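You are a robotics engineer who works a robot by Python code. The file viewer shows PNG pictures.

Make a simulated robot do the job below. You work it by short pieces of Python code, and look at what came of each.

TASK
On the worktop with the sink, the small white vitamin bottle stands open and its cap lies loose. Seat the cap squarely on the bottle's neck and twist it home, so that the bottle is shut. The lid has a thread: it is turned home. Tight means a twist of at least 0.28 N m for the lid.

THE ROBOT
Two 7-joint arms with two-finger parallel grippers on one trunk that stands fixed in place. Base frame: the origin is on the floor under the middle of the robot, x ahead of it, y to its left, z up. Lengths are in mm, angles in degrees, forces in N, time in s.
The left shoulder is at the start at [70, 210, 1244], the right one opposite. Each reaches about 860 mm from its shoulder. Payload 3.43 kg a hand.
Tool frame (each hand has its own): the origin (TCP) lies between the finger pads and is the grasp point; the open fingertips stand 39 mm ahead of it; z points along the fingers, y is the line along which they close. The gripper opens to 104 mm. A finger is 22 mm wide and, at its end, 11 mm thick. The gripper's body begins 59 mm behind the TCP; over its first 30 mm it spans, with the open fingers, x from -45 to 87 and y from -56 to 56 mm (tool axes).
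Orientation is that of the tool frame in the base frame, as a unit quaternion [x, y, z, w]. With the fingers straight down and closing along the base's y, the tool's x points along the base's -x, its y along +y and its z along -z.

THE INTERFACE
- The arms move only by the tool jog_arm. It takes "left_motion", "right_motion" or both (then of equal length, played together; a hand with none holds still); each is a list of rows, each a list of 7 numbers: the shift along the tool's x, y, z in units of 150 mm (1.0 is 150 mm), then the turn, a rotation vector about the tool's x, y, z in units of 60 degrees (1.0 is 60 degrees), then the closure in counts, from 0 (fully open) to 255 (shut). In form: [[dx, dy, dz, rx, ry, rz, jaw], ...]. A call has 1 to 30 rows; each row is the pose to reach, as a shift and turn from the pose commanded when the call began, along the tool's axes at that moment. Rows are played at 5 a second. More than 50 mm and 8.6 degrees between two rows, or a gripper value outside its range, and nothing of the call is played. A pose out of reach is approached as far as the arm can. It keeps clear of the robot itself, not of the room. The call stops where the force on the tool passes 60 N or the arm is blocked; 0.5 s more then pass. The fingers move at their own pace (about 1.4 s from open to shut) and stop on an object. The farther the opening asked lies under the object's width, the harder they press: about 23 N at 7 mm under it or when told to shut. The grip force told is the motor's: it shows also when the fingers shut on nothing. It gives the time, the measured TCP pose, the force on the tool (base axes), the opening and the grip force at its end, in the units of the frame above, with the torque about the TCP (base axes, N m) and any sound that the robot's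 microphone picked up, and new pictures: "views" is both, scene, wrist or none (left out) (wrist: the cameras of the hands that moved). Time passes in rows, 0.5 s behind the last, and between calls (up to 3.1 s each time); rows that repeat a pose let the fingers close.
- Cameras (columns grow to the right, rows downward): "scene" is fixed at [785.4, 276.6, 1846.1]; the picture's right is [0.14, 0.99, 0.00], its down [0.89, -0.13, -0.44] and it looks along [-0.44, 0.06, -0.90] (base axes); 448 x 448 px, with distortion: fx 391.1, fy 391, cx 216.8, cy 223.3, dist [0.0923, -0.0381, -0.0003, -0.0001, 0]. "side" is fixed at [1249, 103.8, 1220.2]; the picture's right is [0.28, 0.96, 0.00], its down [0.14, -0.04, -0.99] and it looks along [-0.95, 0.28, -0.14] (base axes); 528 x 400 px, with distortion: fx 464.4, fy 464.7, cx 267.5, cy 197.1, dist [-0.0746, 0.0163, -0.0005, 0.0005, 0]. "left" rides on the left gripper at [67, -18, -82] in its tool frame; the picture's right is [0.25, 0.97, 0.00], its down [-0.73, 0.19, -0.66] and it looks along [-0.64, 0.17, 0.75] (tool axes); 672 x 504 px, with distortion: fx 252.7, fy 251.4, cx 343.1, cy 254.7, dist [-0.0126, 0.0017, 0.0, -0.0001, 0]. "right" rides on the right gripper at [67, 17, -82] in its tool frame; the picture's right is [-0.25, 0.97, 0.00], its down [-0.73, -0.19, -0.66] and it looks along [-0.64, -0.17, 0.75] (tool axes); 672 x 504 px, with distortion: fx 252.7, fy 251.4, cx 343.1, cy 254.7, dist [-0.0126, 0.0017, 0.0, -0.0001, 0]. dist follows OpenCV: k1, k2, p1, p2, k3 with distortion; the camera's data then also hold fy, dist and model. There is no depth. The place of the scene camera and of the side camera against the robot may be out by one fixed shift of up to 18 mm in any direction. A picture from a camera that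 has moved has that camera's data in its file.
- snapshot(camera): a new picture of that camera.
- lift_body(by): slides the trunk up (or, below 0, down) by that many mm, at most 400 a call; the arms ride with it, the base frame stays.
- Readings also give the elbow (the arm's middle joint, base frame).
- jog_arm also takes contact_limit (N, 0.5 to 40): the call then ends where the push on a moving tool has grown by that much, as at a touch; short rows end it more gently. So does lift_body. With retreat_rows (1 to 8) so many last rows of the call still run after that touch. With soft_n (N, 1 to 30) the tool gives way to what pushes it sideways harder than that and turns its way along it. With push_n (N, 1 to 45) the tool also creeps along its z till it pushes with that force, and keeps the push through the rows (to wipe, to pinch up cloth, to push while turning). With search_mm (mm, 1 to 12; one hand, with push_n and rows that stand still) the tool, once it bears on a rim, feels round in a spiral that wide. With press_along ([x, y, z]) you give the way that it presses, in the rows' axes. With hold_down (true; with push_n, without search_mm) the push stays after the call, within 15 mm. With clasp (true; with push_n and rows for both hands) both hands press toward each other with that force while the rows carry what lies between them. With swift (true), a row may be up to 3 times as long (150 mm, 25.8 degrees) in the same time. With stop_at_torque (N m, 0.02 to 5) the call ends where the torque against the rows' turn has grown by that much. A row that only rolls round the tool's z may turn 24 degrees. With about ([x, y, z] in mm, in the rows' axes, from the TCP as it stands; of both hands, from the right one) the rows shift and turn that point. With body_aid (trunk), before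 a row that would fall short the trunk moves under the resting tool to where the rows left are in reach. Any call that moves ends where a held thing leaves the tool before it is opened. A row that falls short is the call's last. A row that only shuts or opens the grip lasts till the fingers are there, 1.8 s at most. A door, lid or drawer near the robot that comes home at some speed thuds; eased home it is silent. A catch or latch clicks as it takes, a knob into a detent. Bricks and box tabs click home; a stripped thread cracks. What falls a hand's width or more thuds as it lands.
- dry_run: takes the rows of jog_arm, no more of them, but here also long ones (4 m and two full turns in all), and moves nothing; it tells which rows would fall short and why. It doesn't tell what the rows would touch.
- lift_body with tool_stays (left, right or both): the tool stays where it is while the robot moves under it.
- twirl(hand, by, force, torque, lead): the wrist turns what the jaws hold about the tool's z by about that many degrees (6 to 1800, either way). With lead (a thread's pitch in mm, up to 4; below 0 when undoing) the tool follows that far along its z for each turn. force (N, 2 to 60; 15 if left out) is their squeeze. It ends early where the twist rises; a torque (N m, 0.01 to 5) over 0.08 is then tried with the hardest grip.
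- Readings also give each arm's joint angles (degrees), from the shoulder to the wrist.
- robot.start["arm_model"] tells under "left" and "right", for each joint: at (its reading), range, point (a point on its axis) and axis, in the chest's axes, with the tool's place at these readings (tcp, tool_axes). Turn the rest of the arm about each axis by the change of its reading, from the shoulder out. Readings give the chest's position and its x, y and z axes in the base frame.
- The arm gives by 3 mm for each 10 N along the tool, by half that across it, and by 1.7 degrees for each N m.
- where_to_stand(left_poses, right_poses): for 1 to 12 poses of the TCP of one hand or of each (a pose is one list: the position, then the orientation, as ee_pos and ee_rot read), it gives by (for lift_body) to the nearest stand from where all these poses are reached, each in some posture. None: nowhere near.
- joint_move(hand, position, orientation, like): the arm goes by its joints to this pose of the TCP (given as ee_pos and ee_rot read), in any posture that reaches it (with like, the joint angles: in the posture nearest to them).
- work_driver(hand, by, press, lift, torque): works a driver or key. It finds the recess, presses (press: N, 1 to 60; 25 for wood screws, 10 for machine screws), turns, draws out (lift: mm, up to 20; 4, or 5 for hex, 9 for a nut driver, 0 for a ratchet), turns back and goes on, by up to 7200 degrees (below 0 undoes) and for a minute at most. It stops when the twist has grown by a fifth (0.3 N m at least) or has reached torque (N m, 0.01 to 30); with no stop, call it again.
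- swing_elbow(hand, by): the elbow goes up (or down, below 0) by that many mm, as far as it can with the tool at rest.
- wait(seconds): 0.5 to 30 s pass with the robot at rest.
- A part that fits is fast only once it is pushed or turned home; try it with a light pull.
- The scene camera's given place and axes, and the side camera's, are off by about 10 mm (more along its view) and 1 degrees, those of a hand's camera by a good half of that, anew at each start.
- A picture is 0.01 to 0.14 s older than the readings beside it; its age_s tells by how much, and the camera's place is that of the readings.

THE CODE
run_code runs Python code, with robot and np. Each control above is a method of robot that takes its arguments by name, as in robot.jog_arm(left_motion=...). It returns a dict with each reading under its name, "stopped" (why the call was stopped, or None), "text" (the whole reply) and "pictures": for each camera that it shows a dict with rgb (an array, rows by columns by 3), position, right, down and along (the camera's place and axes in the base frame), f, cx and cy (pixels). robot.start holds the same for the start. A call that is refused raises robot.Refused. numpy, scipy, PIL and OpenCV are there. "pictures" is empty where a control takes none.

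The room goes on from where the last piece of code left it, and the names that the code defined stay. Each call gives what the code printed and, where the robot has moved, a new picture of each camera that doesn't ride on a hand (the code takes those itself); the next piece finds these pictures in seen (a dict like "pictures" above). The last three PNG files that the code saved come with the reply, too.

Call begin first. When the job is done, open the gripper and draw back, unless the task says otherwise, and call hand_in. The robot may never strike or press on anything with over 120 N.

Request:
begin()

```text
The code runs in /workdir/runs/start0.
time_s: 0.0
left_ee_pos: [288.1, 426.7, 1210.1]
left_ee_rot: [0.0, 1.0, 0.0, 0.0]
left_wrist_force: [-0.4, 0.3, 0.5]
left_torque: [0.02, 0.02, -0.02]
left_width: 104.2
left_gripper_force: 0.1
left_joint angles: [133.3, -8.8, 79.1, 126.5, 73.3, 43.4, 141.3]
left_elbow: [327.5, 183.9, 1492.5]
right_ee_pos: [445.8, 7.0, 1247.0]
right_ee_rot: [0.0, 1.0, 0.0, 0.0]
right_wrist_force: [0.1, 0.4, 0.1]
right_torque: [0.02, -0.01, 0.04]
right_width: 103.9
right_gripper_force: 0.0
right_joint angles: [135.9, 3.5, -101.3, 88.7, -83.7, 45.8, 173.1]
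right_elbow: [321.6, -201.5, 1498.2]
trunk travel left (down, up): [-738.0, 202.0]
chest position: [3.6, 0.5, 1244.4]
chest axes: [[1.0, 0.0, -0.0034], [0.0, 1.0, -0.0011], [0.0034, 0.0011, 1.0]]
at 0 s; pictures: scene, side
```

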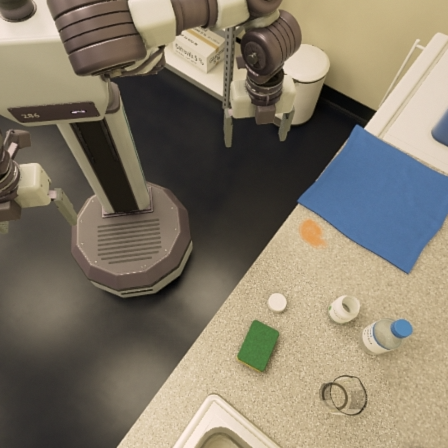

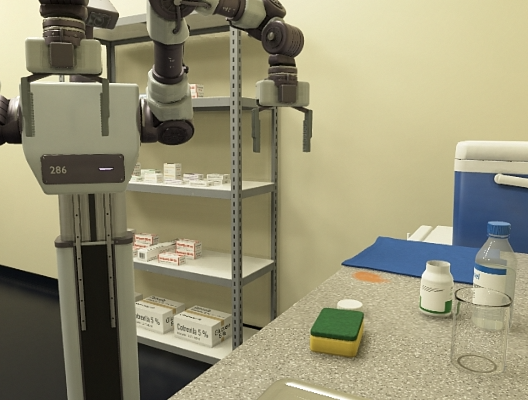

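```python
import numpy as np, cv2
from PIL import Image
from scipy.spatial.transform import Rotation as R
np.set_printoptions(precision=2, suppress=True, linewidth=150)
print(robot.start.keys())
P=robot.start['pictures']
for k,v in P.items():
    print(k,{a:b for a,b in v.items() if a!='rgb'})
print(robot.start['arm_model'])
def crop(pic,box,name,s=4):
    im=Image.fromarray(np.asarray(pic['rgb']).astype(np.uint8)).crop(box)
    im=im.resize((im.width*s,im.height*s),Image.BICUBIC); im.save(name)
crop(P['scene'],(220,220,448,448),'a.png')
crop(P['side'],(290,200,528,400),'b.png')
```

```text
dict_keys(['stopped', 'text', 'time_s', 'left_ee_pos', 'left_ee_rot', 'left_wrist_force', 'left_torque', 'left_width', 'left_gripper_force', 'left_joint angles', 'left_elbow', 'right_ee_pos', 'right_ee_rot', 'right_wrist_force', 'right_torque', 'right_width', 'right_gripper_force', 'right_joint angles', 'right_elbow', 'trunk travel left (down, up)', 'chest position', 'chest axes', 'pictures', 'arm_model'])
scene {'position': array([ 785.4,  276.6, 1846.1]), 'right': array([0.14, 0.99, 0.  ]), 'down': array([ 0.89, -0.13, -0.44]), 'along': array([-0.44,  0.06, -0.9 ]), 'f': 391.1, 'cx': 216.8, 'cy': 223.3, 'fy': 391.0, 'dist': array([ 0.09, -0.04, -0.  , -0.  ,  0.  ]), 'model': 'radial', 'age_s': 0.065}
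right {'position': array([ 379.3,   25.9, 1328.4]), 'right': array([ 0.25,  0.97, -0.  ]), 'down': array([ 0.73, -0.19,  0.66]), 'along': array([ 0.64, -0.17, -0.75]), 'f': 252.7, 'cx': 343.1, 'cy': 254.7, 'fy': 251.4, 'dist': array([-0.01,  0.  ,  0.  , -0.  ,  0.  ]), 'model': 'radial', 'age_s': 0.029}
left {'position': array([ 221.7,  409.1, 1292.6]), 'right': array([-0.25,  0.97, -0.  ]), 'down': array([0.73, 0.19, 0.66]), 'along': array([ 0.64,  0.17, -0.75]), 'f': 252.7, 'cx': 343.1, 'cy': 254.7, 'fy': 251.4, 'dist': array([-0.01,  0.  ,  0.  , -0.  ,  0.  ]), 'model': 'radial', 'age_s': 0.027}
side {'position': array([1249. ,  103.8, 1220.2]), 'right': array([0.28, 0.96, 0.  ]), 'down': array([ 0.14, -0.04, -0.99]), 'along': array([-0.95,  0.28, -0.14]), 'f': 464.4, 'cx': 267.5, 'cy': 197.1, 'fy': 464.7, 'dist': array([-0.07,  0.02, -0.  ,  0.  ,  0.  ]), 'model': 'radial', 'age_s': 0.121}
{'left': {'at': [133.3, -8.8, 79.07, 126.52, 73.29, 43.38, 141.27], 'range': [[-66.0, 170.0], [-23.0, 147.0], [-147.0, 147.0], [2.0, 144.0], [-84.0, 84.0], [-115.0, 115.0], [-172.0, 172.0]], 'point': [[65.8, 137.5, 0.6], [65.8, 208.2, 0.7], [142.1, 191.8, 73.1], [319.7, 183.0, 249.5], [237.7, 391.1, 223.5], [278.6, 423.7, 168.8], [278.9, 423.8, 113.8]], 'axis': [[0.0, -1.0, -0.0011], [-0.6883, -0.0008, 0.7255], [-0.7169, 0.1537, -0.68], [-0.6968, -0.1882, 0.6921], [-0.5634, -0.4537, -0.6905], [-0.6255, 0.7802, -0.0023], [-0.0054, -0.0014, 1.0]], 'slides': [False, False, False, False, False, False, False], 'tcp': [279.7, 424.0, -30.7], 'tool_axes': [[-1.0, 0.0001, -0.0054], [0.0001, 1.0, 0.0014], [0.0054, 0.0014, -1.0]]}, 'right': {'at': [135.92, 3.55, -101.27, 88.7, -83.68, 45.82, 173.08], 'range': [[-66.0, 170.0], [-23.0, 147.0], [-147.0, 147.0], [2.0, 144.0], [-84.0, 84.0], [-115.0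, 115.0], [-172.0, 172.0]], 'point': [[65.8, -140.2, 0.3], [65.8, -210.9, 0.2], [139.5, -217.5, 76.9], [317.0, -203.5, 252.9], [382.1, 12.0, 258.2], [436.4, 5.6, 205.7], [436.7, 5.6, 150.7]], 'axis': [[0.0, -1.0, -0.0011], [0.7207, 0.0008, -0.6932], [0.6919, -0.0627, 0.7193], [-0.6985, 0.1943, 0.6888], [0.6876, -0.0849, 0.7212], [0.1205, 0.9927, 0.0019], [0.0059, 0.0012, -1.0]], 'slides': [False, False, False, False, False, False, False], 'tcp': [437.6, 5.8, 6.2], 'tool_axes': [[-1.0, 0.0, -0.0059], [0.0, 1.0, 0.0012], [0.0059, 0.0012, -1.0]]}}
at 0 s; pictures: a.png, b.png
```

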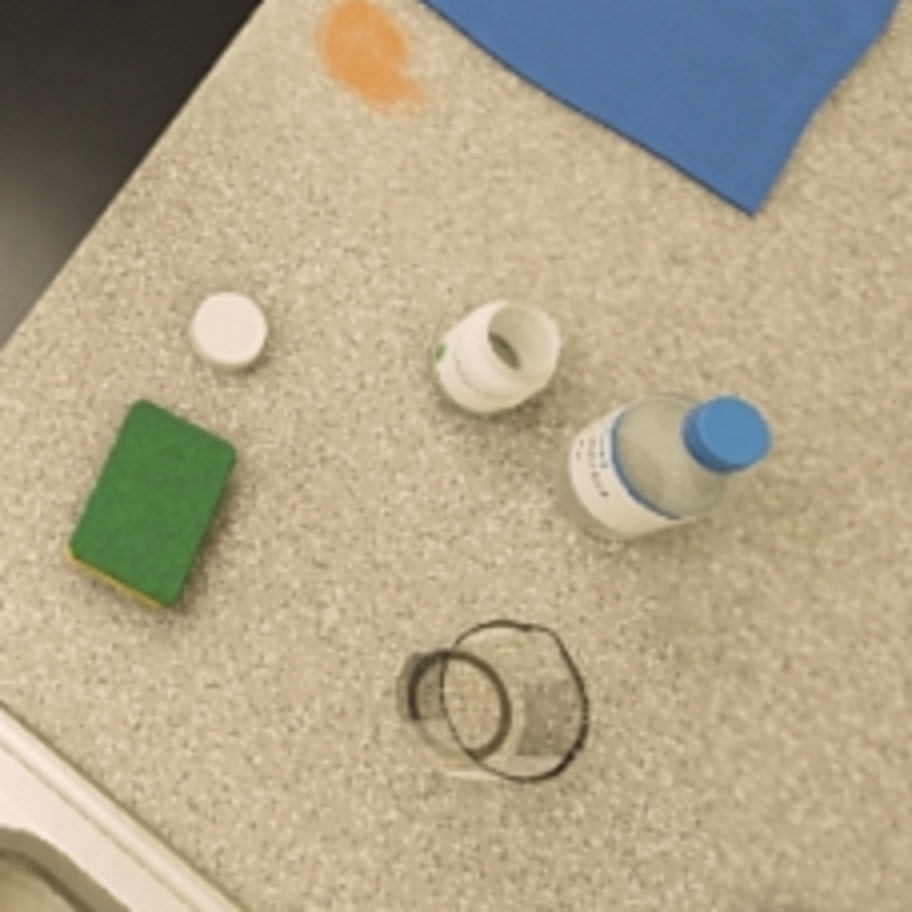

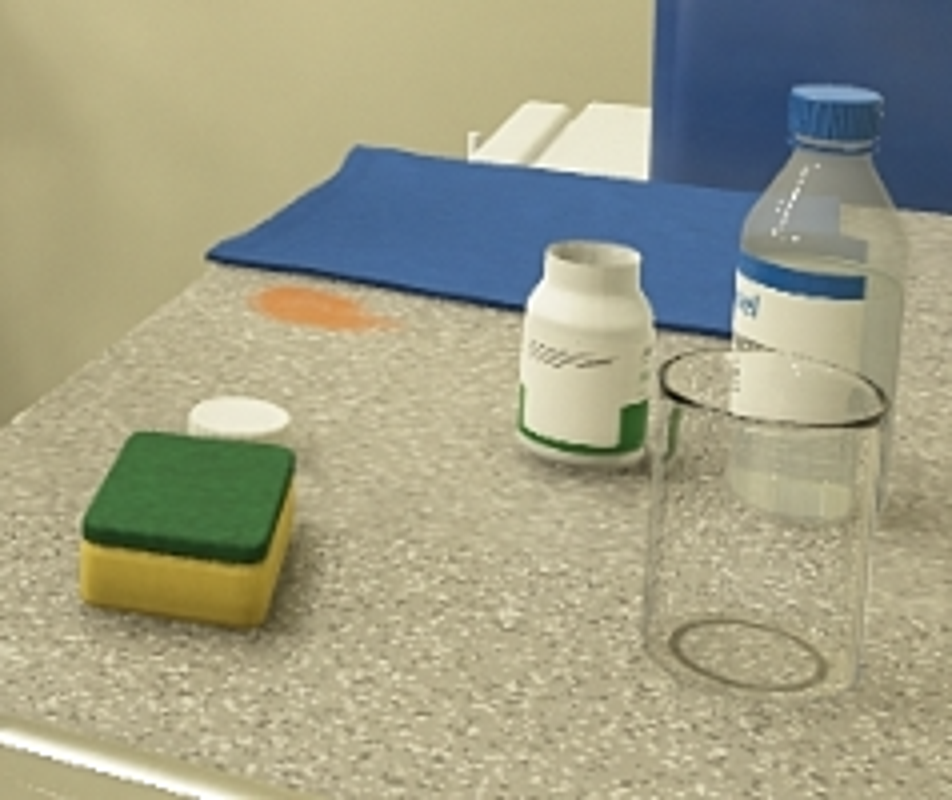

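```python
def Kof(p): return np.array([[p['f'],0,p['cx']],[0,p['fy'],p['cy']],[0,0,1.]])
def Rof(p): return np.array([p['right'],p['down'],p['along']],float)
def ray(p,u,v):
    x=cv2.undistortPoints(np.array([[[u,v]]],float),Kof(p),np.array(p['dist'],float))[0,0]
    d=Rof(p).T@np.array([x[0],x[1],1]); return np.array(p['position'],float),d/np.linalg.norm(d)
def tri(rays):
    A=np.zeros((3,3));b=np.zeros(3)
    for o,d in rays:
        M=np.eye(3)-np.outer(d,d);A+=M;b+=M@o
    x=np.linalg.solve(A,b)
    return x,[round(float(np.linalg.norm(np.cross(x-o,d))),2) for o,d in rays]
def onz(p,u,v,z):
    o,d=ray(p,u,v); return o+d*(z-o[2])/d[2]
def proj(p,X):
    X=np.atleast_2d(np.array(X,float))
    c=(X-np.array(p['position']))@Rof(p).T
    uv,_=cv2.projectPoints(c,np.zeros(3),np.zeros(3),Kof(p),np.array(p['dist'],float))
    return uv[:,0]
def S(u,v): return ray(P['scene'],220+u/4-.5,220+v/4-.5)
def D(u,v): return ray(P['side'],290+u/4-.5,200+v/4-.5)
print('cap',tri([S(229,328),D(239,415)]))
print('mouth',tri([S(523,338),D(593,253)]))
print('water cap',tri([S(731,432),D(836,95)]))
print('glass top',tri([S(514,700),D(774,388)]))
print('glass bot',tri([S(458,704),D(747,654)]))
print('stain',tri([S(365,50),D(312,306)]))
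print('sponge',tri([S(153,500),D(192,490)]))
print('cloth corner',tri([ray(P['scene'],298,201),D(207,259)]))
Image.fromarray(P['left']['rgb']).save('a.png');Image.fromarray(P['right']['rgb']).save('b.png')
```

```text
cap (array([564.36, 451.18, 929.85]), [0.1, 0.1])
mouth (array([ 607.79,  592.97, 1000.96]), [0.11, 0.11])
water cap (array([ 680.35,  646.57, 1079.46]), [0.61, 0.61])
glass top (array([ 779.04,  534.77, 1007.12]), [1.68, 1.68])
glass bot (array([776.73, 534.31, 912.13]), [2.35, 2.35])
stain (array([391.97, 580.31, 913.37]), [0.14, 0.14])
sponge (array([655.49, 386.78, 941.37]), [0.01, 0.01])
cloth corner (array([295.83, 566.62, 913.83]), [2.49, 2.49])
at 0 s; pictures: a.png, b.png
```

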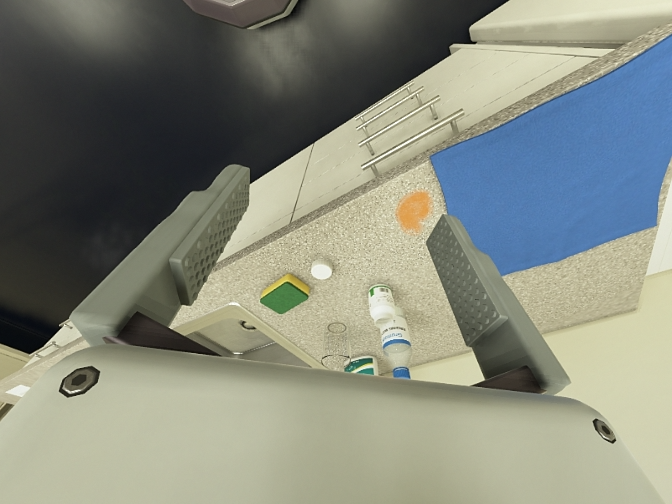

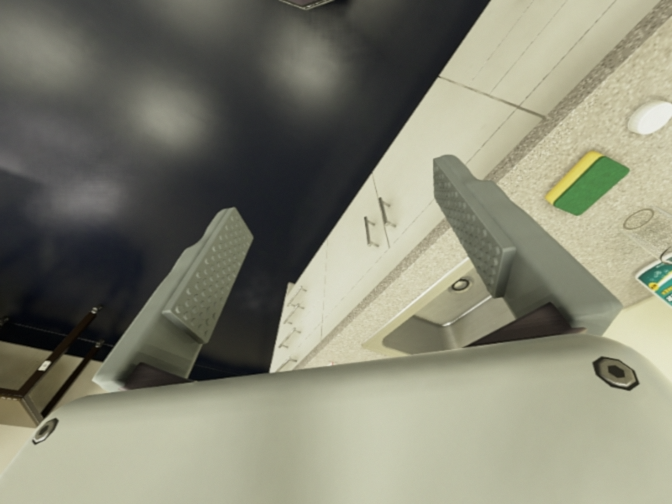

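```python
sc=P['scene']
for uv in [(298,201),(285.5,220),(220,306.5),(118,447),(213,394),(283,447)]:
    print(uv,onz(sc,*uv,912))
for uv in [(143,401),(236,452),(170,606),(70,550)]:
    print('sponge',onz(sc,220+uv[0]/4,220+uv[1]/4,941))
print('cloth',onz(sc,408,273,912))
def quat(x,z):
    z=np.array(z,float);z/=np.linalg.norm(z);x=np.array(x,float);x-=z*(x@z);x/=np.linalg.norm(x)
    return R.from_matrix(np.array([x,np.cross(z,x),z]).T).as_quat()
def down(yaw): # yaw: heading of tool -x
    a=np.radians(yaw); return quat([-np.cos(a),-np.sin(a),0],[0,0,-1])
def horiz(yaw,pitch=0):
    a=np.radians(yaw);p=np.radians(pitch)
    return quat([0,0,1],[np.cos(a)*np.cos(p),np.sin(a)*np.cos(p),-np.sin(p)])
def pose(p,q): return [float(a) for a in list(p)+list(q)]
for yaw in (0,30,60,90,-30):
    r=robot.where_to_stand(left_poses=[pose([608,593,1020],down(yaw))]); print('bottle',yaw,r['text'])
for p in ([564,451,950],[540,420,950],[520,450,950],[600,330,950],[650,290,950]):
  for yaw in (45,60):
    r=robot.where_to_stand(right_poses=[pose(p,horiz(yaw,10))]); print(p,yaw,r['text'])
```

```text
(298, 201) [295.82 569.5  912.  ]
(285.5, 220) [347.78 523.47 912.  ]
(220, 306.5) [553.14 317.26 912.  ]
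(118, 447) [805.04  71.05 912.  ]
(213, 394) [738.01 274.99 912.  ]
(283, 447) [852.96 403.08 912.  ]
sponge [602.8  392.38 941.  ]
sponge [637.58 438.78 941.  ]
sponge [711.15 386.34 941.  ]
sponge [676.01 337.81 941.  ]
cloth [532.54 787.   912.  ]
bottle 0 by: None
bottle 30 by: None
bottle 60 by: None
bottle 90 by: None
bottle -30 by: None
[564, 451, 950] 45 by: None
[564, 451, 950] 60 by: None
[540, 420, 950] 45 by: None
[540, 420, 950] 60 by: -200.0
[520, 450, 950] 45 by: None
[520, 450, 950] 60 by: None
[600, 330, 950] 45 by: -200.0
[600, 330, 950] 60 by: -200.0
[650, 290, 950] 45 by: -200.0
[650, 290, 950] 60 by: -200.0
at 0 s; pictures: scene, side
```

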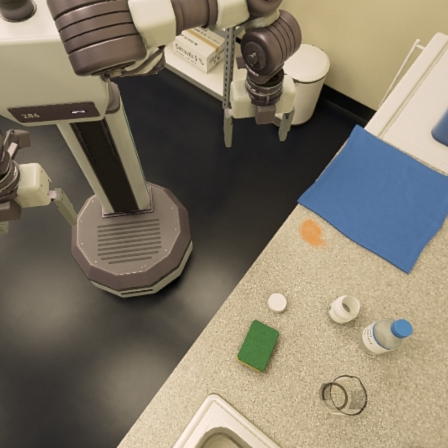

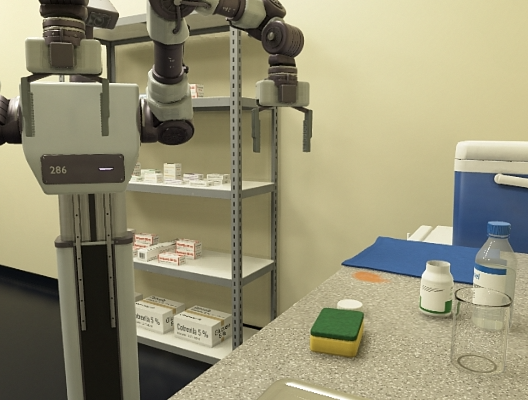

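```python
from scipy.optimize import least_squares
AM=robot.start['arm_model']
last=dict(robot.start)
def upd(r):
    global last
    last.update({k:v for k,v in r.items() if k!='pictures'}); return r
def fk(h,q,chest=None):
    m=AM[h]; Rm=np.eye(3); t=np.zeros(3); pts=[]
    for i in range(7):
        a=np.array(m['axis'][i]);p=np.array(m['point'][i])
        pts.append(Rm@p+t)
        Ri=R.from_rotvec(a/np.linalg.norm(a)*np.radians(q[i]-m['at'][i])).as_matrix()
        t=Rm@(p-Ri@p)+t; Rm=Rm@Ri
    C=np.array(last['chest axes']).T; c=np.array(last['chest position'] if chest is None else chest)
    return C@(Rm@np.array(m['tcp'])+t)+c, C@Rm@np.array(m['tool_axes']).T, np.array([C@p+c for p in pts])
def ik(h,p,q,seed,chest=None,w=0.02):
    rg=np.array(AM[h]['range']);Rt=R.from_quat(q)
    def f(x):
        pp,RR,_=fk(h,x,chest)
        return np.r_[pp-p,200*(R.from_matrix(RR)*Rt.inv()).as_rotvec(),w*(x-seed)]
    s=least_squares(f,np.clip(seed,rg[:,0]+4,rg[:,1]-4),bounds=(rg[:,0]+3,rg[:,1]-3),max_nfev=60)
    return s.x,np.linalg.norm(s.fun[:6])
print(fk('left',last['left_joint angles'])[:2])
def cur(h): return np.array(last[h+'_ee_pos'],float),R.from_quat(last[h+'_ee_rot'])
jaw={'left':0,'right':0}
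def rows_to(h,p,q,step=25,dstep=6,j=None,hold=0):
    p0,R0=cur(h); R1=R0 if q is None else R.from_quat(q)
    d=R0.inv().apply(np.array(p,float)-p0); rv=np.degrees((R0.inv()*R1).as_rotvec())
    n=int(max(1,np.ceil(np.linalg.norm(d)/step),np.ceil(np.linalg.norm(rv)/dstep)))
    j=jaw[h] if j is None else j
    rows=[[float(a) for a in np.r_[d*k/n/150,rv*k/n/60]]+[j] for k in range(1,n+1)]
    return rows+[rows[-1]]*hold
def show(r,h):
    print(h,'t',r['time_s'],'pos',r[h+'_ee_pos'],'rot',r[h+'_ee_rot'],'F',r[h+'_wrist_force'],'T',r[h+'_torque'],'w',r[h+'_width'],'g',r[h+'_gripper_force'],'q',r[h+'_joint angles'],'el',r[h+'_elbow'],'stopped:',r['stopped'])
def move(h,p,q=None,step=25,dstep=6,j=None,hold=0,quiet=False,**kw):
    rows=rows_to(h,p,q,step,dstep,j,hold)
    assert len(rows)<=30,len(rows)
    r=upd(robot.jog_arm(**{h+'_motion':rows},**kw)); jaw[h]=rows[-1][6]
    if not quiet: show(r,h)
    return r
def dry(h,p,q=None):
    print(robot.dry_run(**{h+'_motion':rows_to(h,p,q,40,8)})['text'])
for dz in (0,-100,-200):
    ch=np.array(last['chest position'])+[0,0,dz]
    print('dz',dz)
    for nm,h,p,q in [('Lbottle','left',[600,587,960],horiz(35,35)),('Lplace','left',[470,460,960],horiz(35,35)),('Lplace2','left',[575,355,960],horiz(20,35)),
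        ('Lcap','left',[564,451,955],down(0)),('Lcap90','left',[564,451,955],down(-60)),('Ltop','left',[470,460,1030],down(0)),('Ltop2','left',[575,355,1030],down(0)),
        ('R','right',[470,460,950],horiz(58,5)),('R2','right',[575,355,950],horiz(48,5))]:
        x,e=ik(h,np.array(p,float),q,np.array(last[h+'_joint angles']),ch)
        print(nm,x.round(0),round(e,1),fk(h,x,ch)[2][3].round(0))
```

```text
(array([ 283.28,  424.38, 1212.25]), array([[-1.,  0.,  0.],
       [ 0.,  1., -0.],
       [-0., -0., -1.]]))
dz 0
Lbottle [ 69.  -4.  87.  86.  30. -48.  82.] 0.0 [ 404.  211. 1121.]
Lplace [ 86. -20. 115. 126.  26. -65.  54.] 0.0 [ 410.  113. 1206.]
Lplace2 [104. -20. 140. 116.  11. -54.  41.] 0.0 [ 406.  105. 1302.]
Lcap [113.  13. 144.  77.  33.  31. 169.] 19.5 [ 393.  306. 1357.]
Lcap90 [101.   8. 120.  63.  66.  24. 137.] 0.0 [ 414.  284. 1295.]
Ltop [120.   5. 123.  96.  51.  27. 169.] 0.0 [ 381.  266. 1408.]
Ltop2 [125.   1. 144.  91.  35.  29. 169.] 41.8 [ 375.  232. 1427.]
R [ 19. -20. -58.  72.  -1. -11. 169.] 114.3 [190. -65. 942.]
R2 [ 24. -20. -42.  66.  -5.  -9. 169.] 74.9 [222. -70. 955.]
dz -100
Lbottle [ 83.  -3.  83.  90.  50. -45.  60.] 0.0 [ 424.  219. 1107.]
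Lplace [ 99. -15. 101. 134.  68. -54.  12.] 0.1 [ 417.  148. 1196.]
Lplace2 [119. -20. 136. 122.  28. -46.  24.] 0.0 [ 377.  107. 1292.]
Lcap [125.  12. 144.  78.  31.  43. 169.] 12.6 [ 364.  303. 1323.]
Lcap90 [112.   8. 119.  64.  71.  33. 138.] 0.0 [ 397.  283. 1263.]
Ltop [134.   5. 124.  94.  48.  41. 169.] 0.0 [ 333.  264. 1378.]
Ltop2 [136.  -0. 144.  90.  33.  41. 169.] 43.5 [ 334.  226. 1382.]
R [ 23. -20. -63.  83.   7. -21. 169.] 123.5 [208. -64. 851.]
R2 [ 27. -20. -49.  79.   5. -23. 169.] 83.5 [234. -67. 862.]
dz -200
Lbottle [ 99.  -2.  83.  89.  60. -34.  46.] 0.0 [ 421.  228. 1102.]
Lplace [115. -16.  93. 135.  71. -36.   5.] 0.1 [ 388.  139. 1188.]
Lplace2 [135. -20. 134. 123.  33. -31.  16.] 0.0 [ 325.  108. 1271.]
Lcap [135.  12. 144.  76.  29.  55. 169.] 14.5 [ 328.  299. 1273.]
Lcap90 [125.  12. 126.  59.  70.  51. 141.] 0.0 [ 361.  305. 1226.]
Ltop [148.   8. 132.  87.  39.  59. 169.] 0.0 [ 271.  278. 1330.]
Ltop2 [145.  -1. 144.  85.  32.  53. 169.] 52.5 [ 294.  219. 1321.]
R [ 30. -20. -67.  92.  15. -31. 169.] 143.4 [243. -63. 770.]
R2 [ 35. -20. -55.  89.  17. -37. 169.] 99.0 [268. -66. 787.]
at 0 s; pictures: none, as the robot has not moved
```

```python
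rng=np.random.default_rng(0)
def fkfast(h,q,chest): return fk(h,q,chest)
def ikall(h,p,q,chest,n=10):
    rg=np.array(AM[h]['range']);out=[]
    for i in range(n):
        s=rng.uniform(rg[:,0],rg[:,1])*0.8
        x,e=ik(h,np.array(p,float),q,s,chest,w=0.005)
        out.append((round(e,1),x.round(0),fk(h,x,chest)[2][3].round(0)))
    out.sort(key=lambda a:a[0]); return out
import time
t=time.time()
for dz in (-100,-250):
    ch=np.array(last['chest position'])+[0,0,dz]
    for p,yaw in (([470,460,950],65),([520,410,950],62),([575,355,950],55),([640,290,950],50)):
        o=ikall('right',p,horiz(yaw,8),ch,8)
        print(dz,p,yaw)
        for a in o[:3]: print('   ',a)
print(time.time()-t)
```

```text
-100 [470, 460, 950] 65
    (np.float64(41.0), array([  62.,  -20.,  -90.,   68.,    4.,  -21., -116.]), array([356., -60., 994.]))
    (np.float64(41.0), array([  62.,  -20.,  -90.,   68.,    4.,  -21., -116.]), array([356., -60., 994.]))
    (np.float64(41.0), array([  62.,  -20.,  -90.,   68.,    4.,  -21., -116.]), array([356., -60., 994.]))
-100 [520, 410, 950] 62
    (np.float64(4.2), array([  65.,  -20.,  -91.,   62.,    5.,  -20., -114.]), array([ 361.,  -60., 1006.]))
    (np.float64(4.2), array([  65.,  -20.,  -91.,   62.,    5.,  -20., -114.]), array([ 361.,  -60., 1006.]))
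    (np.float64(4.2), array([  65.,  -20.,  -91.,   62.,    5.,  -20., -114.]), array([ 361.,  -60., 1006.]))
-100 [575, 355, 950] 55
    (np.float64(0.0), array([  52.,  -17.,  -66.,   64.,   -1.,  -23., -139.]), array([336., -78., 949.]))
    (np.float64(0.0), array([  66.,  -14.,  -91.,   64.,    7.,  -24., -112.]), array([ 377.,  -93., 1008.]))
    (np.float64(0.0), array([  53.,  -17.,  -70.,   64.,   -0.,  -23., -136.]), array([343., -82., 955.]))
-100 [640, 290, 950] 50
    (np.float64(0.0), array([  57.,  -10.,  -70.,   64.,   -1.,  -20., -130.]), array([ 366., -123.,  968.]))
    (np.float64(0.0), array([  68.,   -8.,  -90.,   63.,    6.,  -21., -109.]), array([ 392., -134., 1015.]))
    (np.float64(69.8), array([ 32., -20., -31.,  71., -12., -21., 169.]), array([267., -74., 882.]))
-250 [470, 460, 950] 65
    (np.float64(38.4), array([ 87., -20., -89.,  75.,  -6., -26., -90.]), array([392., -60., 977.]))
    (np.float64(38.4), array([ 87., -20., -89.,  75.,  -6., -26., -90.]), array([392., -60., 977.]))
    (np.float64(38.4), array([ 87., -20., -89.,  75.,  -6., -26., -90.]), array([392., -60., 977.]))
-250 [520, 410, 950] 62
    (np.float64(0.0), array([ 94., -20., -96.,  70.,  -6., -26., -80.]), array([ 392.,  -61., 1011.]))
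    (np.float64(0.0), array([ 94., -20., -96.,  70.,  -6., -26., -80.]), array([ 392.,  -61., 1011.]))
    (np.float64(0.0), array([ 83., -20., -81.,  69., -12., -28., -98.]), array([391., -61., 957.]))
-250 [575, 355, 950] 55
    (np.float64(0.0), array([  98.,  -14., -103.,   73.,   -5.,  -29.,  -71.]), array([ 404.,  -95., 1037.]))
    (np.float64(0.0), array([ 94., -13., -96.,  73.,  -7., -30., -79.]), array([ 408., -100., 1014.]))
    (np.float64(0.0), array([ 113.,  -20., -124.,   73.,    3.,  -29.,  -47.]), array([ 376.,  -65., 1105.]))
-250 [640, 290, 950] 50
    (np.float64(0.0), array([  99.,   -7., -105.,   72.,   -3.,  -26.,  -71.]), array([ 416., -139., 1040.]))
    (np.float64(99.9), array([ 42., -20., -44.,  88.,  10., -44., 169.]), array([303., -69., 766.]))
    (np.float64(99.9), array([ 42., -20., -44.,  88.,  10., -44., 169.]), array([303., -69., 766.]))
3.2939696311950684
at 0 s; pictures: none, as the robot has not moved
```

```python
r=upd(robot.lift_body(by=-100)); show(r,'left'); print(r['chest position'])
dry('left',[520,430,1110],down(-45))
```

```text
left t 1.9 pos [287.3, 427.6, 1110.0] rot [0.0, 1.0, -0.001, 0.0] F [-0.9, -0.2, 0.4] T [0.02, -0.01, -0.03] w 104.2 g 0.1 q [133.4, -8.7, 79.3, 126.4, 73.2, 43.4, 141.4] el [324.2, 184.9, 1391.9] stopped: None
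[3.2, 1.6, 1142.8]
every row is in reach
at 2 s; pictures: scene, side
```

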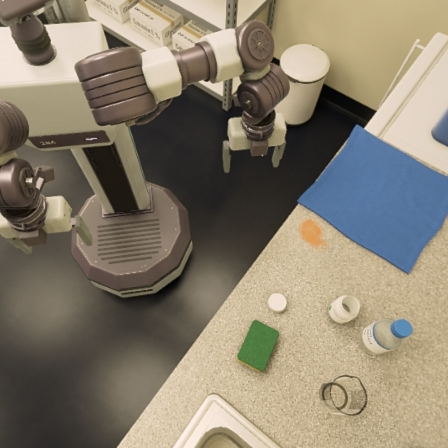

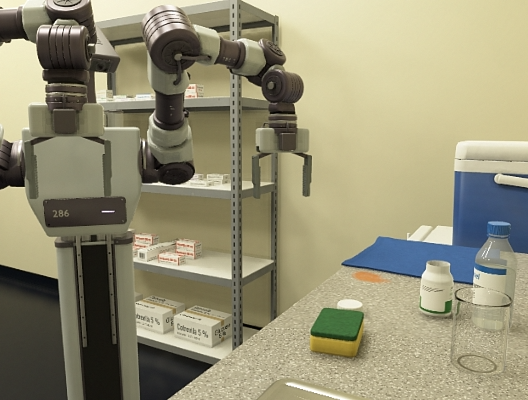

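```python
V=[]
def snap(h='left',name=None,keep=True):
    r=upd(robot.snapshot(camera=h)); p=dict(r['pictures'][h])
    p['tcp']=np.array(last[h+'_ee_pos'],float);p['rot']=np.array(last[h+'_ee_rot'],float);p['hand']=h;p['w']=last[h+'_width']
    if keep: V.append(p)
    if name: Image.fromarray(p['rgb']).save(name)
    return p
move('left',[520,430,1080],down(-45),hold=1)
p=snap('left','a.png'); print({k:v for k,v in p.items() if k!='rgb'})
move('left',[540,470,1030],down(-30),hold=1)
p=snap('left','b.png')
```

```text
left t 5.3 pos [519.5, 427.8, 1080.7] rot [0.382, 0.924, 0.001, 0.0] F [0.4, -0.5, -0.2] T [0.01, -0.01, -0.03] w 104.2 g 0.1 q [131.9, 1.6, 119.1, 80.2, 67.8, 46.0, 145.1] el [345.0, 244.2, 1368.5] stopped: None
{'position': array([ 459.2,  461.8, 1162.3]), 'right': array([0.5 , 0.86, 0.  ]), 'down': array([ 0.65, -0.38,  0.66]), 'along': array([ 0.57, -0.33, -0.75]), 'f': 252.7, 'cx': 343.1, 'cy': 254.7, 'fy': 251.4, 'dist': array([-0.01,  0.  ,  0.  , -0.  ,  0.  ]), 'model': 'radial', 'age_s': 0.05, 'tcp': array([ 519.5,  427.8, 1080.7]), 'rot': array([0.38, 0.92, 0.  , 0.  ]), 'hand': 'left', 'w': 104.2}
left t 6.6 pos [540.2, 470.8, 1029.8] rot [0.256, 0.967, 0.0, -0.001] F [-0.2, -0.2, -0.1] T [-0.01, 0.01, 0.01] w 104.2 g 0.1 q [126.5, 9.8, 124.6, 72.1, 61.0, 46.3, 157.4] el [356.6, 295.7, 1335.9] stopped: None
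at 7 s; pictures: scene, side, a.png, b.png
```

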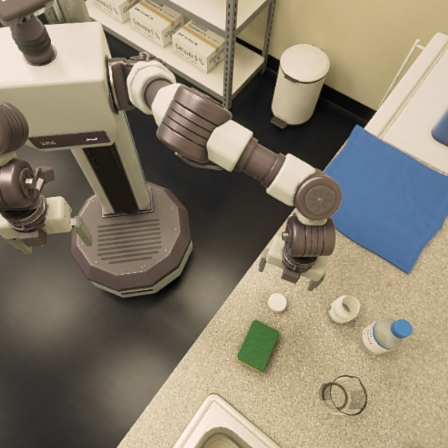

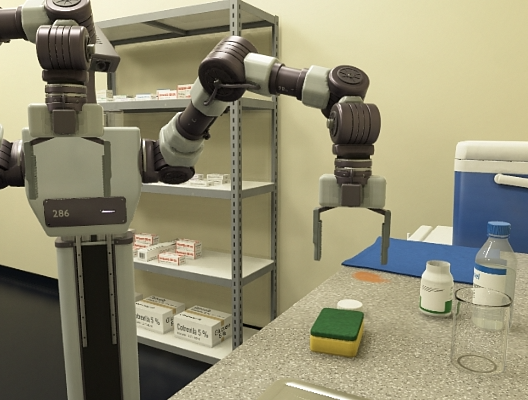

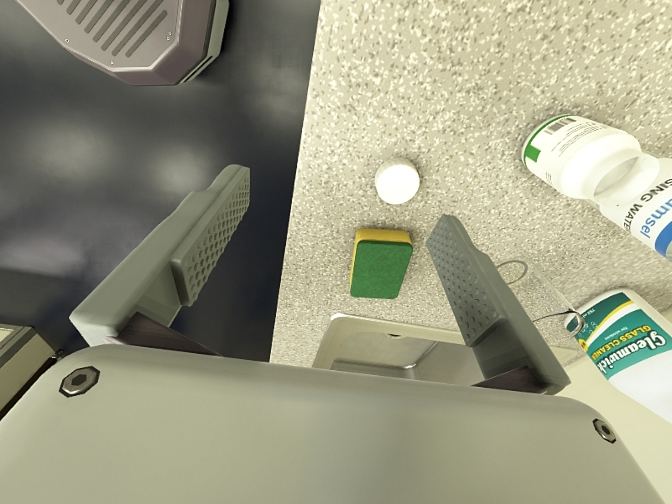

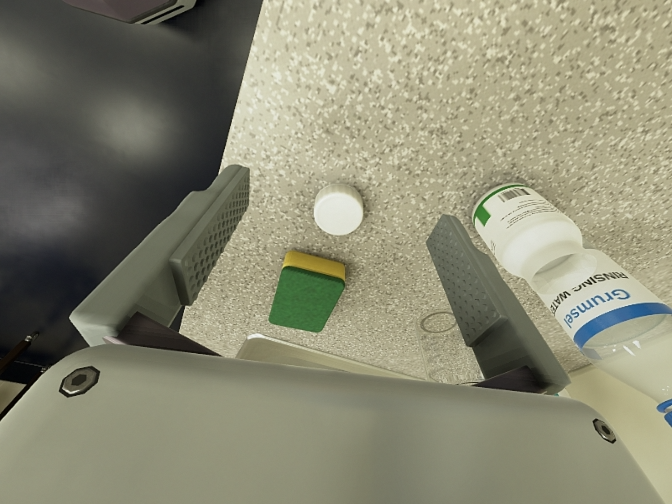

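```python
move('left',[550,440,1010],down(-80),hold=1); snap('left','a.png')
move('left',[555,420,1030],down(-135),hold=1); snap('left')
move('left',[550,420,1040],down(-190),hold=1); snap('left','b.png')
move('left',[560,380,1030],down(-100),hold=1); snap('left')
move('left',[564,451,1000],down(-45),hold=1); snap('left','c.png')
```

```text
left t 8.7 pos [549.8, 438.9, 1010.3] rot [0.648, 0.762, -0.003, 0.0] F [-0.4, 0.7, 0.0] T [0.01, 0.02, 0.01] w 104.2 g 0.1 q [121.0, 4.5, 118.6, 72.4, 70.0, 38.6, 113.4] el [379.4, 265.4, 1311.7] stopped: None
left t 11.6 pos [554.6, 421.5, 1029.0] rot [0.923, 0.386, 0.002, -0.001] F [0.0, -1.0, -0.2] T [0.02, -0.03, 0.0] w 104.2 g 0.0 q [122.3, 2.1, 117.4, 72.0, 73.0, 39.1, 63.2] el [375.4, 252.3, 1321.5] stopped: None
left t 14.2 pos [550.8, 418.6, 1040.5] rot [0.996, -0.089, -0.001, 0.001] F [0.3, 0.8, 0.4] T [0.02, -0.01, -0.01] w 104.2 g 0.0 q [124.6, 2.1, 119.2, 73.7, 71.0, 41.2, 6.0] el [367.9, 245.2, 1331.9] stopped: None
left t 17.8 pos [559.2, 380.1, 1030.5] rot [0.764, 0.645, -0.001, 0.001] F [0.6, 0.7, 0.6] T [0.04, 0.0, 0.03] w 104.2 g 0.3 q [128.3, -0.9, 130.0, 79.9, 57.8, 44.0, 92.4] el [360.7, 228.1, 1350.3] stopped: None
left t 20.4 pos [565.6, 450.2, 1000.4] rot [0.382, 0.924, 0.001, -0.001] F [0.0, 0.1, -0.3] T [-0.03, 0.01, 0.03] w 104.2 g 0.0 q [125.8, 10.3, 135.3, 72.4, 47.8, 48.0, 138.2] el [363.5, 292.5, 1327.3] stopped: None
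at 20 s; pictures: scene, side, a.png, b.png, c.png
```

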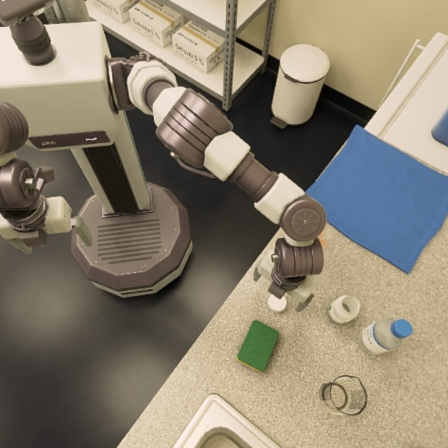

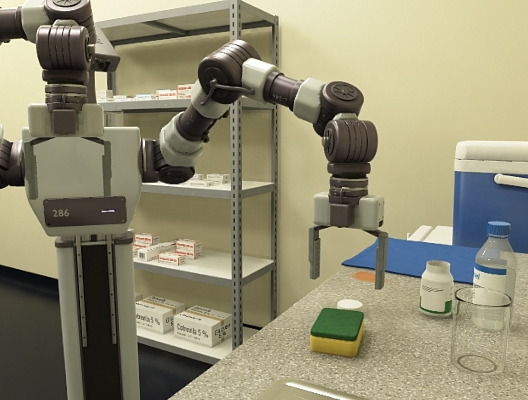

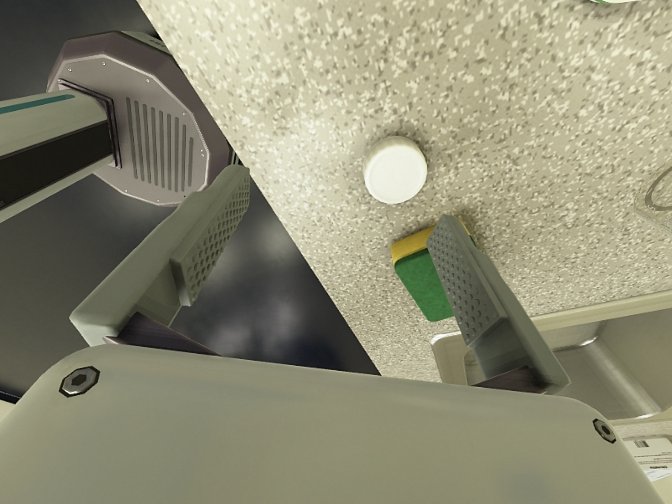

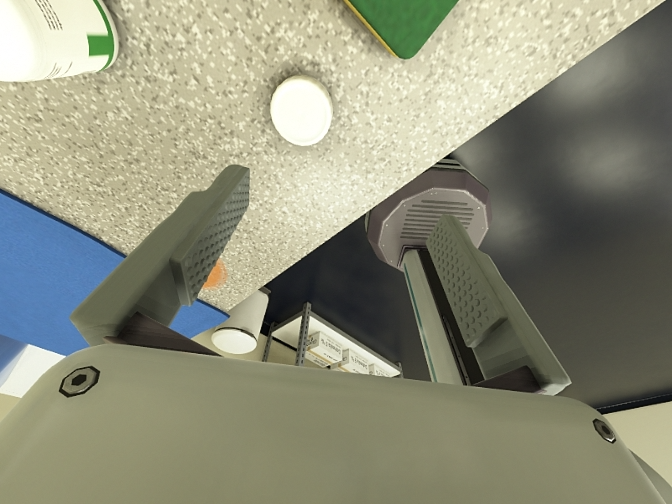

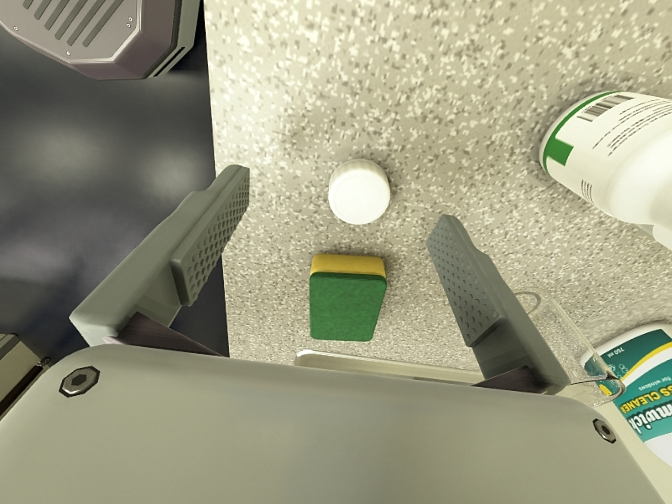

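```python
def corr(p,c):
    q=dict(p); Rc=Rof(p); U,_,Vt=np.linalg.svd(Rc); Rc=U@Vt
    q['position']=np.array(p['position'])+Rc.T@c[:3]
    Rn=R.from_rotvec(np.radians(c[3:6])).as_matrix().T@Rc
    q['right'],q['down'],q['along']=Rn; return q
def rect(p,z,x0,x1,y0,y1,res=0.5):
    xs=np.arange(x0,x1,res);ys=np.arange(y0,y1,res)
    X,Y=np.meshgrid(xs,ys,indexing='ij')
    pts=np.c_[X.ravel(),Y.ravel(),np.full(X.size,z)]
    c=(pts-p['position'])@Rof(p).T
    x=c[:,0]/c[:,2];y=c[:,1]/c[:,2];r2=x*x+y*y;d=p['dist'];k=1+d[0]*r2+d[1]*r2*r2
    u=p['f']*(x*k+2*d[2]*x*y+d[3]*(r2+2*x*x))+p['cx'];v=p['fy']*(y*k+d[2]*(r2+2*y*y)+2*d[3]*x*y)+p['cy']
    u[c[:,2]<1]=-10
    u=u.reshape(X.shape).astype(np.float32);v=v.reshape(X.shape).astype(np.float32)
    return cv2.remap(p['rgb'],u,v,cv2.INTER_CUBIC),u,v
gm=np.full((504,672),255,np.uint8)
cv2.fillPoly(gm,[np.array([(0,370),(60,310),(225,155),(258,160),(258,230),(205,320),(230,345),(465,372),(420,240),(440,205),(470,212),(580,385),(672,430),(672,504),(0,504)])],0)
def onz_many(p,uv,z):
    x=cv2.undistortPoints(np.array(uv,float)[:,None],Kof(p),np.array(p['dist'],float))[:,0]
    d=np.c_[x,np.ones(len(x))]@Rof(p); return p['position']+d*((z-p['position'][2])/d[:,2])[:,None]
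sift=cv2.SIFT_create(4000)
def feats(p,box=(400,780,250,680),z=912,mask=gm):
    im,u,v=rect(p,z,*box)
    m=cv2.remap(mask,u,v,cv2.INTER_NEAREST)
    kp,de=sift.detectAndCompute(cv2.cvtColor(im,cv2.COLOR_RGB2GRAY),m)
    xy=np.array([k.pt for k in kp],np.float32)
    uv=np.c_[cv2.remap(u,xy[:,:1].copy(),xy[:,1:].copy(),cv2.INTER_LINEAR),cv2.remap(v,xy[:,:1].copy(),xy[:,1:].copy(),cv2.INTER_LINEAR)]
    return xy,uv,de
F=[feats(p) for p in V]
def match(Fa,Fb):
    ms=cv2.BFMatcher().knnMatch(Fa[2],Fb[2],k=2)
    g=[(a.queryIdx,a.trainIdx) for a,b in ms if a.distance<0.8*b.distance and np.linalg.norm(Fa[0][a.queryIdx]-Fb[0][a.trainIdx])<70]
    if len(g)<12: return None
    g=np.array(g);H,inl=cv2.findHomography(Fa[0][g[:,0]],Fb[0][g[:,1]],cv2.RANSAC,1.5)
    g=g[inl[:,0]>0]
    if len(g)<12: return None
    g=g[rng.permutation(len(g))[:120]]
    return Fa[1][g[:,0]],Fb[1][g[:,1]]
M={}
for i in range(len(V)):
    for j in range(i):
        m=match(F[i],F[j])
        if m is not None: M[i,j]=m
print({k:len(m[0]) for k,m in M.items()})
def res(x):
    out=[x[:3]/5*.3,x[3:6]/.6*.3]
    for (i,j),(a,b) in M.items():
        out.append((onz_many(corr(V[i],x),a,x[6])-onz_many(corr(V[j],x),b,x[6]))[:,:2].ravel())
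    return np.concatenate(out)
x0=np.r_[np.zeros(6),912]
print(np.sqrt(np.mean(res(x0)**2)))
s=least_squares(res,x0,loss='soft_l1',f_scale=.5); print(s.x,np.sqrt(np.mean(s.fun**2)))
cL=s.x[:6];ZT=s.x[6]
for (i,j),(a,b) in M.items():
    d=(onz_many(corr(V[i],cL),a,ZT)-onz_many(corr(V[j],cL),b,ZT))[:,:2];print(i,j,d.mean(0),d.std(0))
```

```text
{(1, 0): 120, (2, 0): 120, (2, 1): 120, (3, 0): 120, (3, 1): 120, (3, 2): 120, (4, 0): 120, (4, 1): 120, (4, 2): 120, (4, 3): 120, (5, 0): 120, (5, 1): 120, (5, 2): 120, (5, 3): 120, (5, 4): 120, (6, 0): 120, (6, 1): 120, (6, 2): 120, (6, 3): 120, (6, 4): 120, (6, 5): 120}
3.6107236704991195
[ -0.45  -8.5    5.99   0.58  -0.73   0.49 895.54] 0.6293108608192491
1 0 [0.1  0.45] [0.21 0.13]
2 0 [-0.46  0.68] [0.42 0.74]
2 1 [-0.76  0.13] [0.51 0.59]
3 0 [ 0.03 -0.2 ] [0.19 0.19]
3 1 [-0.19 -0.69] [0.19 0.19]
3 2 [ 0.74 -1.14] [0.59 0.67]
4 0 [-0.21  0.3 ] [0.13 0.17]
4 1 [-0.3 -0.2] [0.18 0.19]
4 2 [ 0.27 -0.39] [0.36 0.77]
4 3 [-0.2   0.36] [0.16 0.3 ]
5 0 [-0.07  0.51] [0.33 0.17]
5 1 [-0.38  0.14] [0.38 0.17]
5 2 [ 1.12 -0.64] [0.88 0.74]
5 3 [-0.13  0.75] [0.16 0.27]
5 4 [0.1  0.44] [0.16 0.21]
6 0 [-0.44 -0.15] [0.18 0.15]
6 1 [-0.58 -0.59] [0.24 0.12]
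6 2 [ 0.24 -0.84] [0.41 0.72]
6 3 [-0.48  0.12] [0.24 0.21]
6 4 [-0.18 -0.43] [0.13 0.18]
6 5 [-0.58 -0.68] [0.49 0.17]
at 20 s; pictures: none, as the robot has not moved
```

```python
move('left',[500,510,985],down(-45),j=130,hold=3); snap('left','a.png',keep=False)
move('left',[500,510,965],down(-45),hold=2)
r=move('left',[500,510,932],down(-45),step=1.2,contact_limit=3); print(r['text'])
r=upd(robot.wait(seconds=0.6)); show(r,'left')
snap('left','b.png',keep=False)
```

```text
left t 21.8 pos [498.7, 511.5, 984.5] rot [0.387, 0.922, 0.003, -0.001] F [0.0, 0.5, -0.2] T [0.01, 0.03, 0.0] w 51.0 g 0.0 q [126.5, 13.3, 125.4, 81.7, 49.4, 40.5, 125.7] el [353.2, 312.3, 1333.5] stopped: None
left t 23.7 pos [500.8, 509.9, 965.4] rot [0.383, 0.924, -0.001, 0.001] F [-0.1, 0.6, 0.7] T [0.02, 0.01, -0.01] w 51.0 g 0.2 q [123.8, 13.5, 125.4, 81.2, 50.7, 38.4, 127.1] el [362.1, 315.7, 1319.3] stopped: None
left t 29.0 pos [499.6, 510.1, 940.3] rot [0.383, 0.924, -0.001, 0.001] F [-0.6, -0.5, 1.2] T [0.03, 0.01, 0.0] w 50.7 g 0.0 q [121.0, 13.8, 126.2, 81.7, 49.8, 35.4, 126.4] el [369.3, 319.8, 1302.1] stopped: stopped in row 24 (left hand): the force on the tool changed by as much as was asked; the commanded pose now lies on the row's line, as far along as the tool got
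time_s: 29.0
left_ee_pos: [499.6, 510.1, 940.3]
left_ee_rot: [0.383, 0.924, -0.001, 0.001]
left_wrist_force: [-0.6, -0.5, 1.2]
left_torque: [0.03, 0.01, 0.0]
left_width: 50.7
left_gripper_force: 0.0
left_joint angles: [121.0, 13.8, 126.2, 81.7, 49.8, 35.4, 126.4]
left_elbow: [369.3, 319.8, 1302.1]
right_ee_pos: [445.9, 8.2, 1146.2]
right_ee_rot: [0.0, 1.0, 0.0, 0.0]
right_wrist_force: [0.2, 0.8, -0.6]
right_torque: [-0.01, 0.03, 0.02]
right_width: 103.9
right_gripper_force: 0.0
right_joint angles: [135.8, 3.7, -101.1, 88.9, -83.8, 45.7, 173.2]
right_elbow: [320.0, -202.5, 1397.1]
left joints allow a turn about the tool's z of: [310.0, -60.0]
trunk travel left (down, up): [-639.0, 301.0]
chest position: [5.3, 1.6, 1145.4]
chest axes: [[1.0, 0.0, -0.004], [0.0, 1.0, -0.0015], [0.004, 0.0015, 1.0]]
stopped in row 24 (left hand): the force on the tool changed by as much as was asked; the commanded pose now lies on the row's line, as far along as the tool got
left t 29.6 pos [499.6, 510.2, 940.3] rot [0.383, 0.924, -0.001, 0.001] F [0.3, -0.2, 0.6] T [0.01, -0.03, -0.01] w 50.7 g 0.0 q [121.0, 13.8, 126.2, 81.7, 49.8, 35.4, 126.4] el [369.3, 319.8, 1302.1] stopped: None
at 30 s; pictures: scene, side, a.png, b.png
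```

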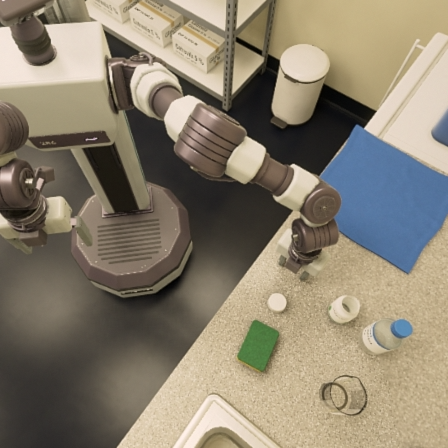

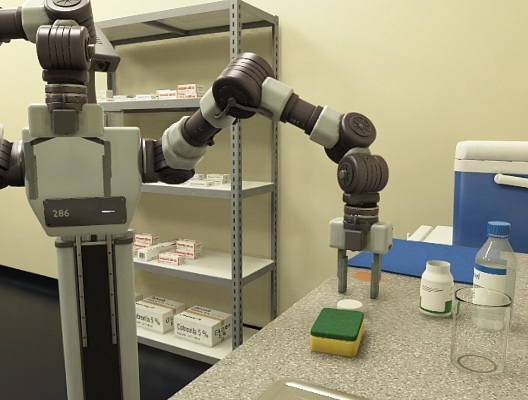

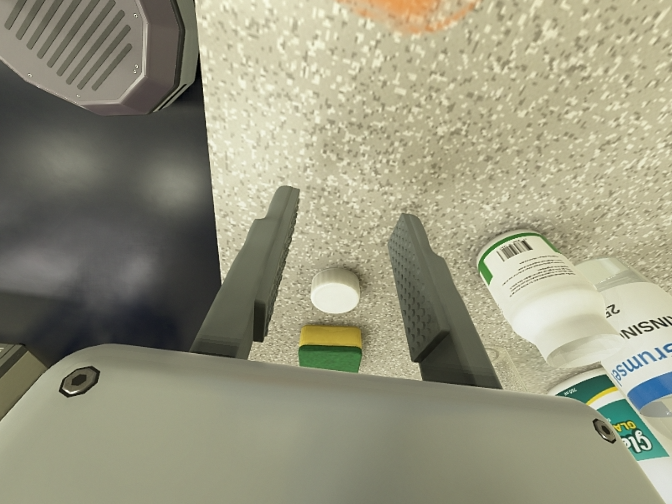

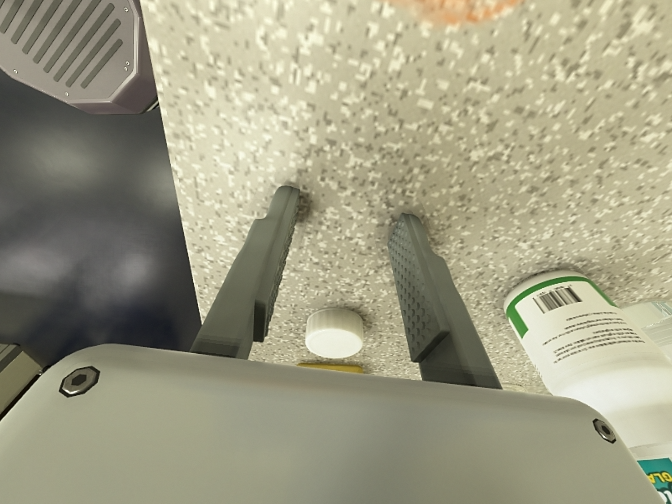

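```python
ptouch=snap('left')
move('left',[500,510,1000],down(-45),hold=1); snap('left')
ZT=901.3
def calib(V,M,ZT,c0=None):
    n=len(V)
    def res(x):
        c=x[:6];e=x[6:].reshape(n,6)
        Q=[corr(V[i],c+e[i]) for i in range(n)]
        out=[c[:3]/5,c[3:]/.6,(e[:,:3]/.3).ravel(),(e[:,3:]/.1).ravel()]
        for (i,j),(a,b) in M.items():
            X=onz_many(Q[i],a[:40],ZT); out.append((proj(Q[j],X)-b[:40]).ravel()/0.6)
        return np.concatenate(out)
    s=least_squares(res,np.zeros(6+6*n),loss='soft_l1')
    return s.x[:6],s.x[6:].reshape(n,6),np.sqrt(np.mean(s.fun**2))
F=[feats(p,z=ZT) for p in V]
M={}
for i in range(len(V)):
    for j in range(i):
        m=match(F[i],F[j])
        if m is not None: M[i,j]=m
cL,E,rm=calib(V,M,ZT);print(cL,rm);print(E)
Q=[corr(V[i],cL+E[i]) for i in range(len(V))]
Rt=R.from_quat(V[0]['rot']);print('cam in tool',Rt.inv().apply(corr(V[0],cL)['position']-V[0]['tcp']))
crop(V[6],(300,130,420,250),'a.png',8)
crop(V[0],(500,90,672,260),'b.png',6)
crop(V[1],(450,160,640,330),'c.png',6)
```

```text
left t 30.9 pos [500.5, 510.2, 1000.6] rot [0.381, 0.925, 0.0, 0.002] F [0.0, 0.7, 0.2] T [-0.03, 0.0, 0.0] w 51.0 g 0.0 q [127.7, 13.0, 124.4, 80.5, 51.7, 42.4, 128.2] el [350.8, 313.0, 1338.2] stopped: None
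[-1.11 -6.32  1.98  0.27 -0.41  0.23] 0.2909072384988037
[[ 0.03 -0.15  0.15  0.01 -0.03 -0.  ]
 [-0.53 -0.22  0.08  0.01 -0.05  0.05]
 [-0.22  0.61 -0.94 -0.13  0.03  0.01]
 [-0.35  0.02 -0.53  0.01  0.   -0.04]
 [ 0.11  0.1  -0.06  0.07 -0.02 -0.07]
 [ 0.29 -0.02  0.3  -0.04 -0.    0.03]
 [ 0.19  0.23  0.09 -0.01  0.05  0.01]
 [-0.14  0.05 -0.08  0.04 -0.05 -0.04]
 [ 1.32 -1.25  0.24 -0.    0.06  0.04]]
cam in tool [ 69.83 -20.32 -75.93]
at 31 s; pictures: scene, side, a.png, b.png, c.png
```

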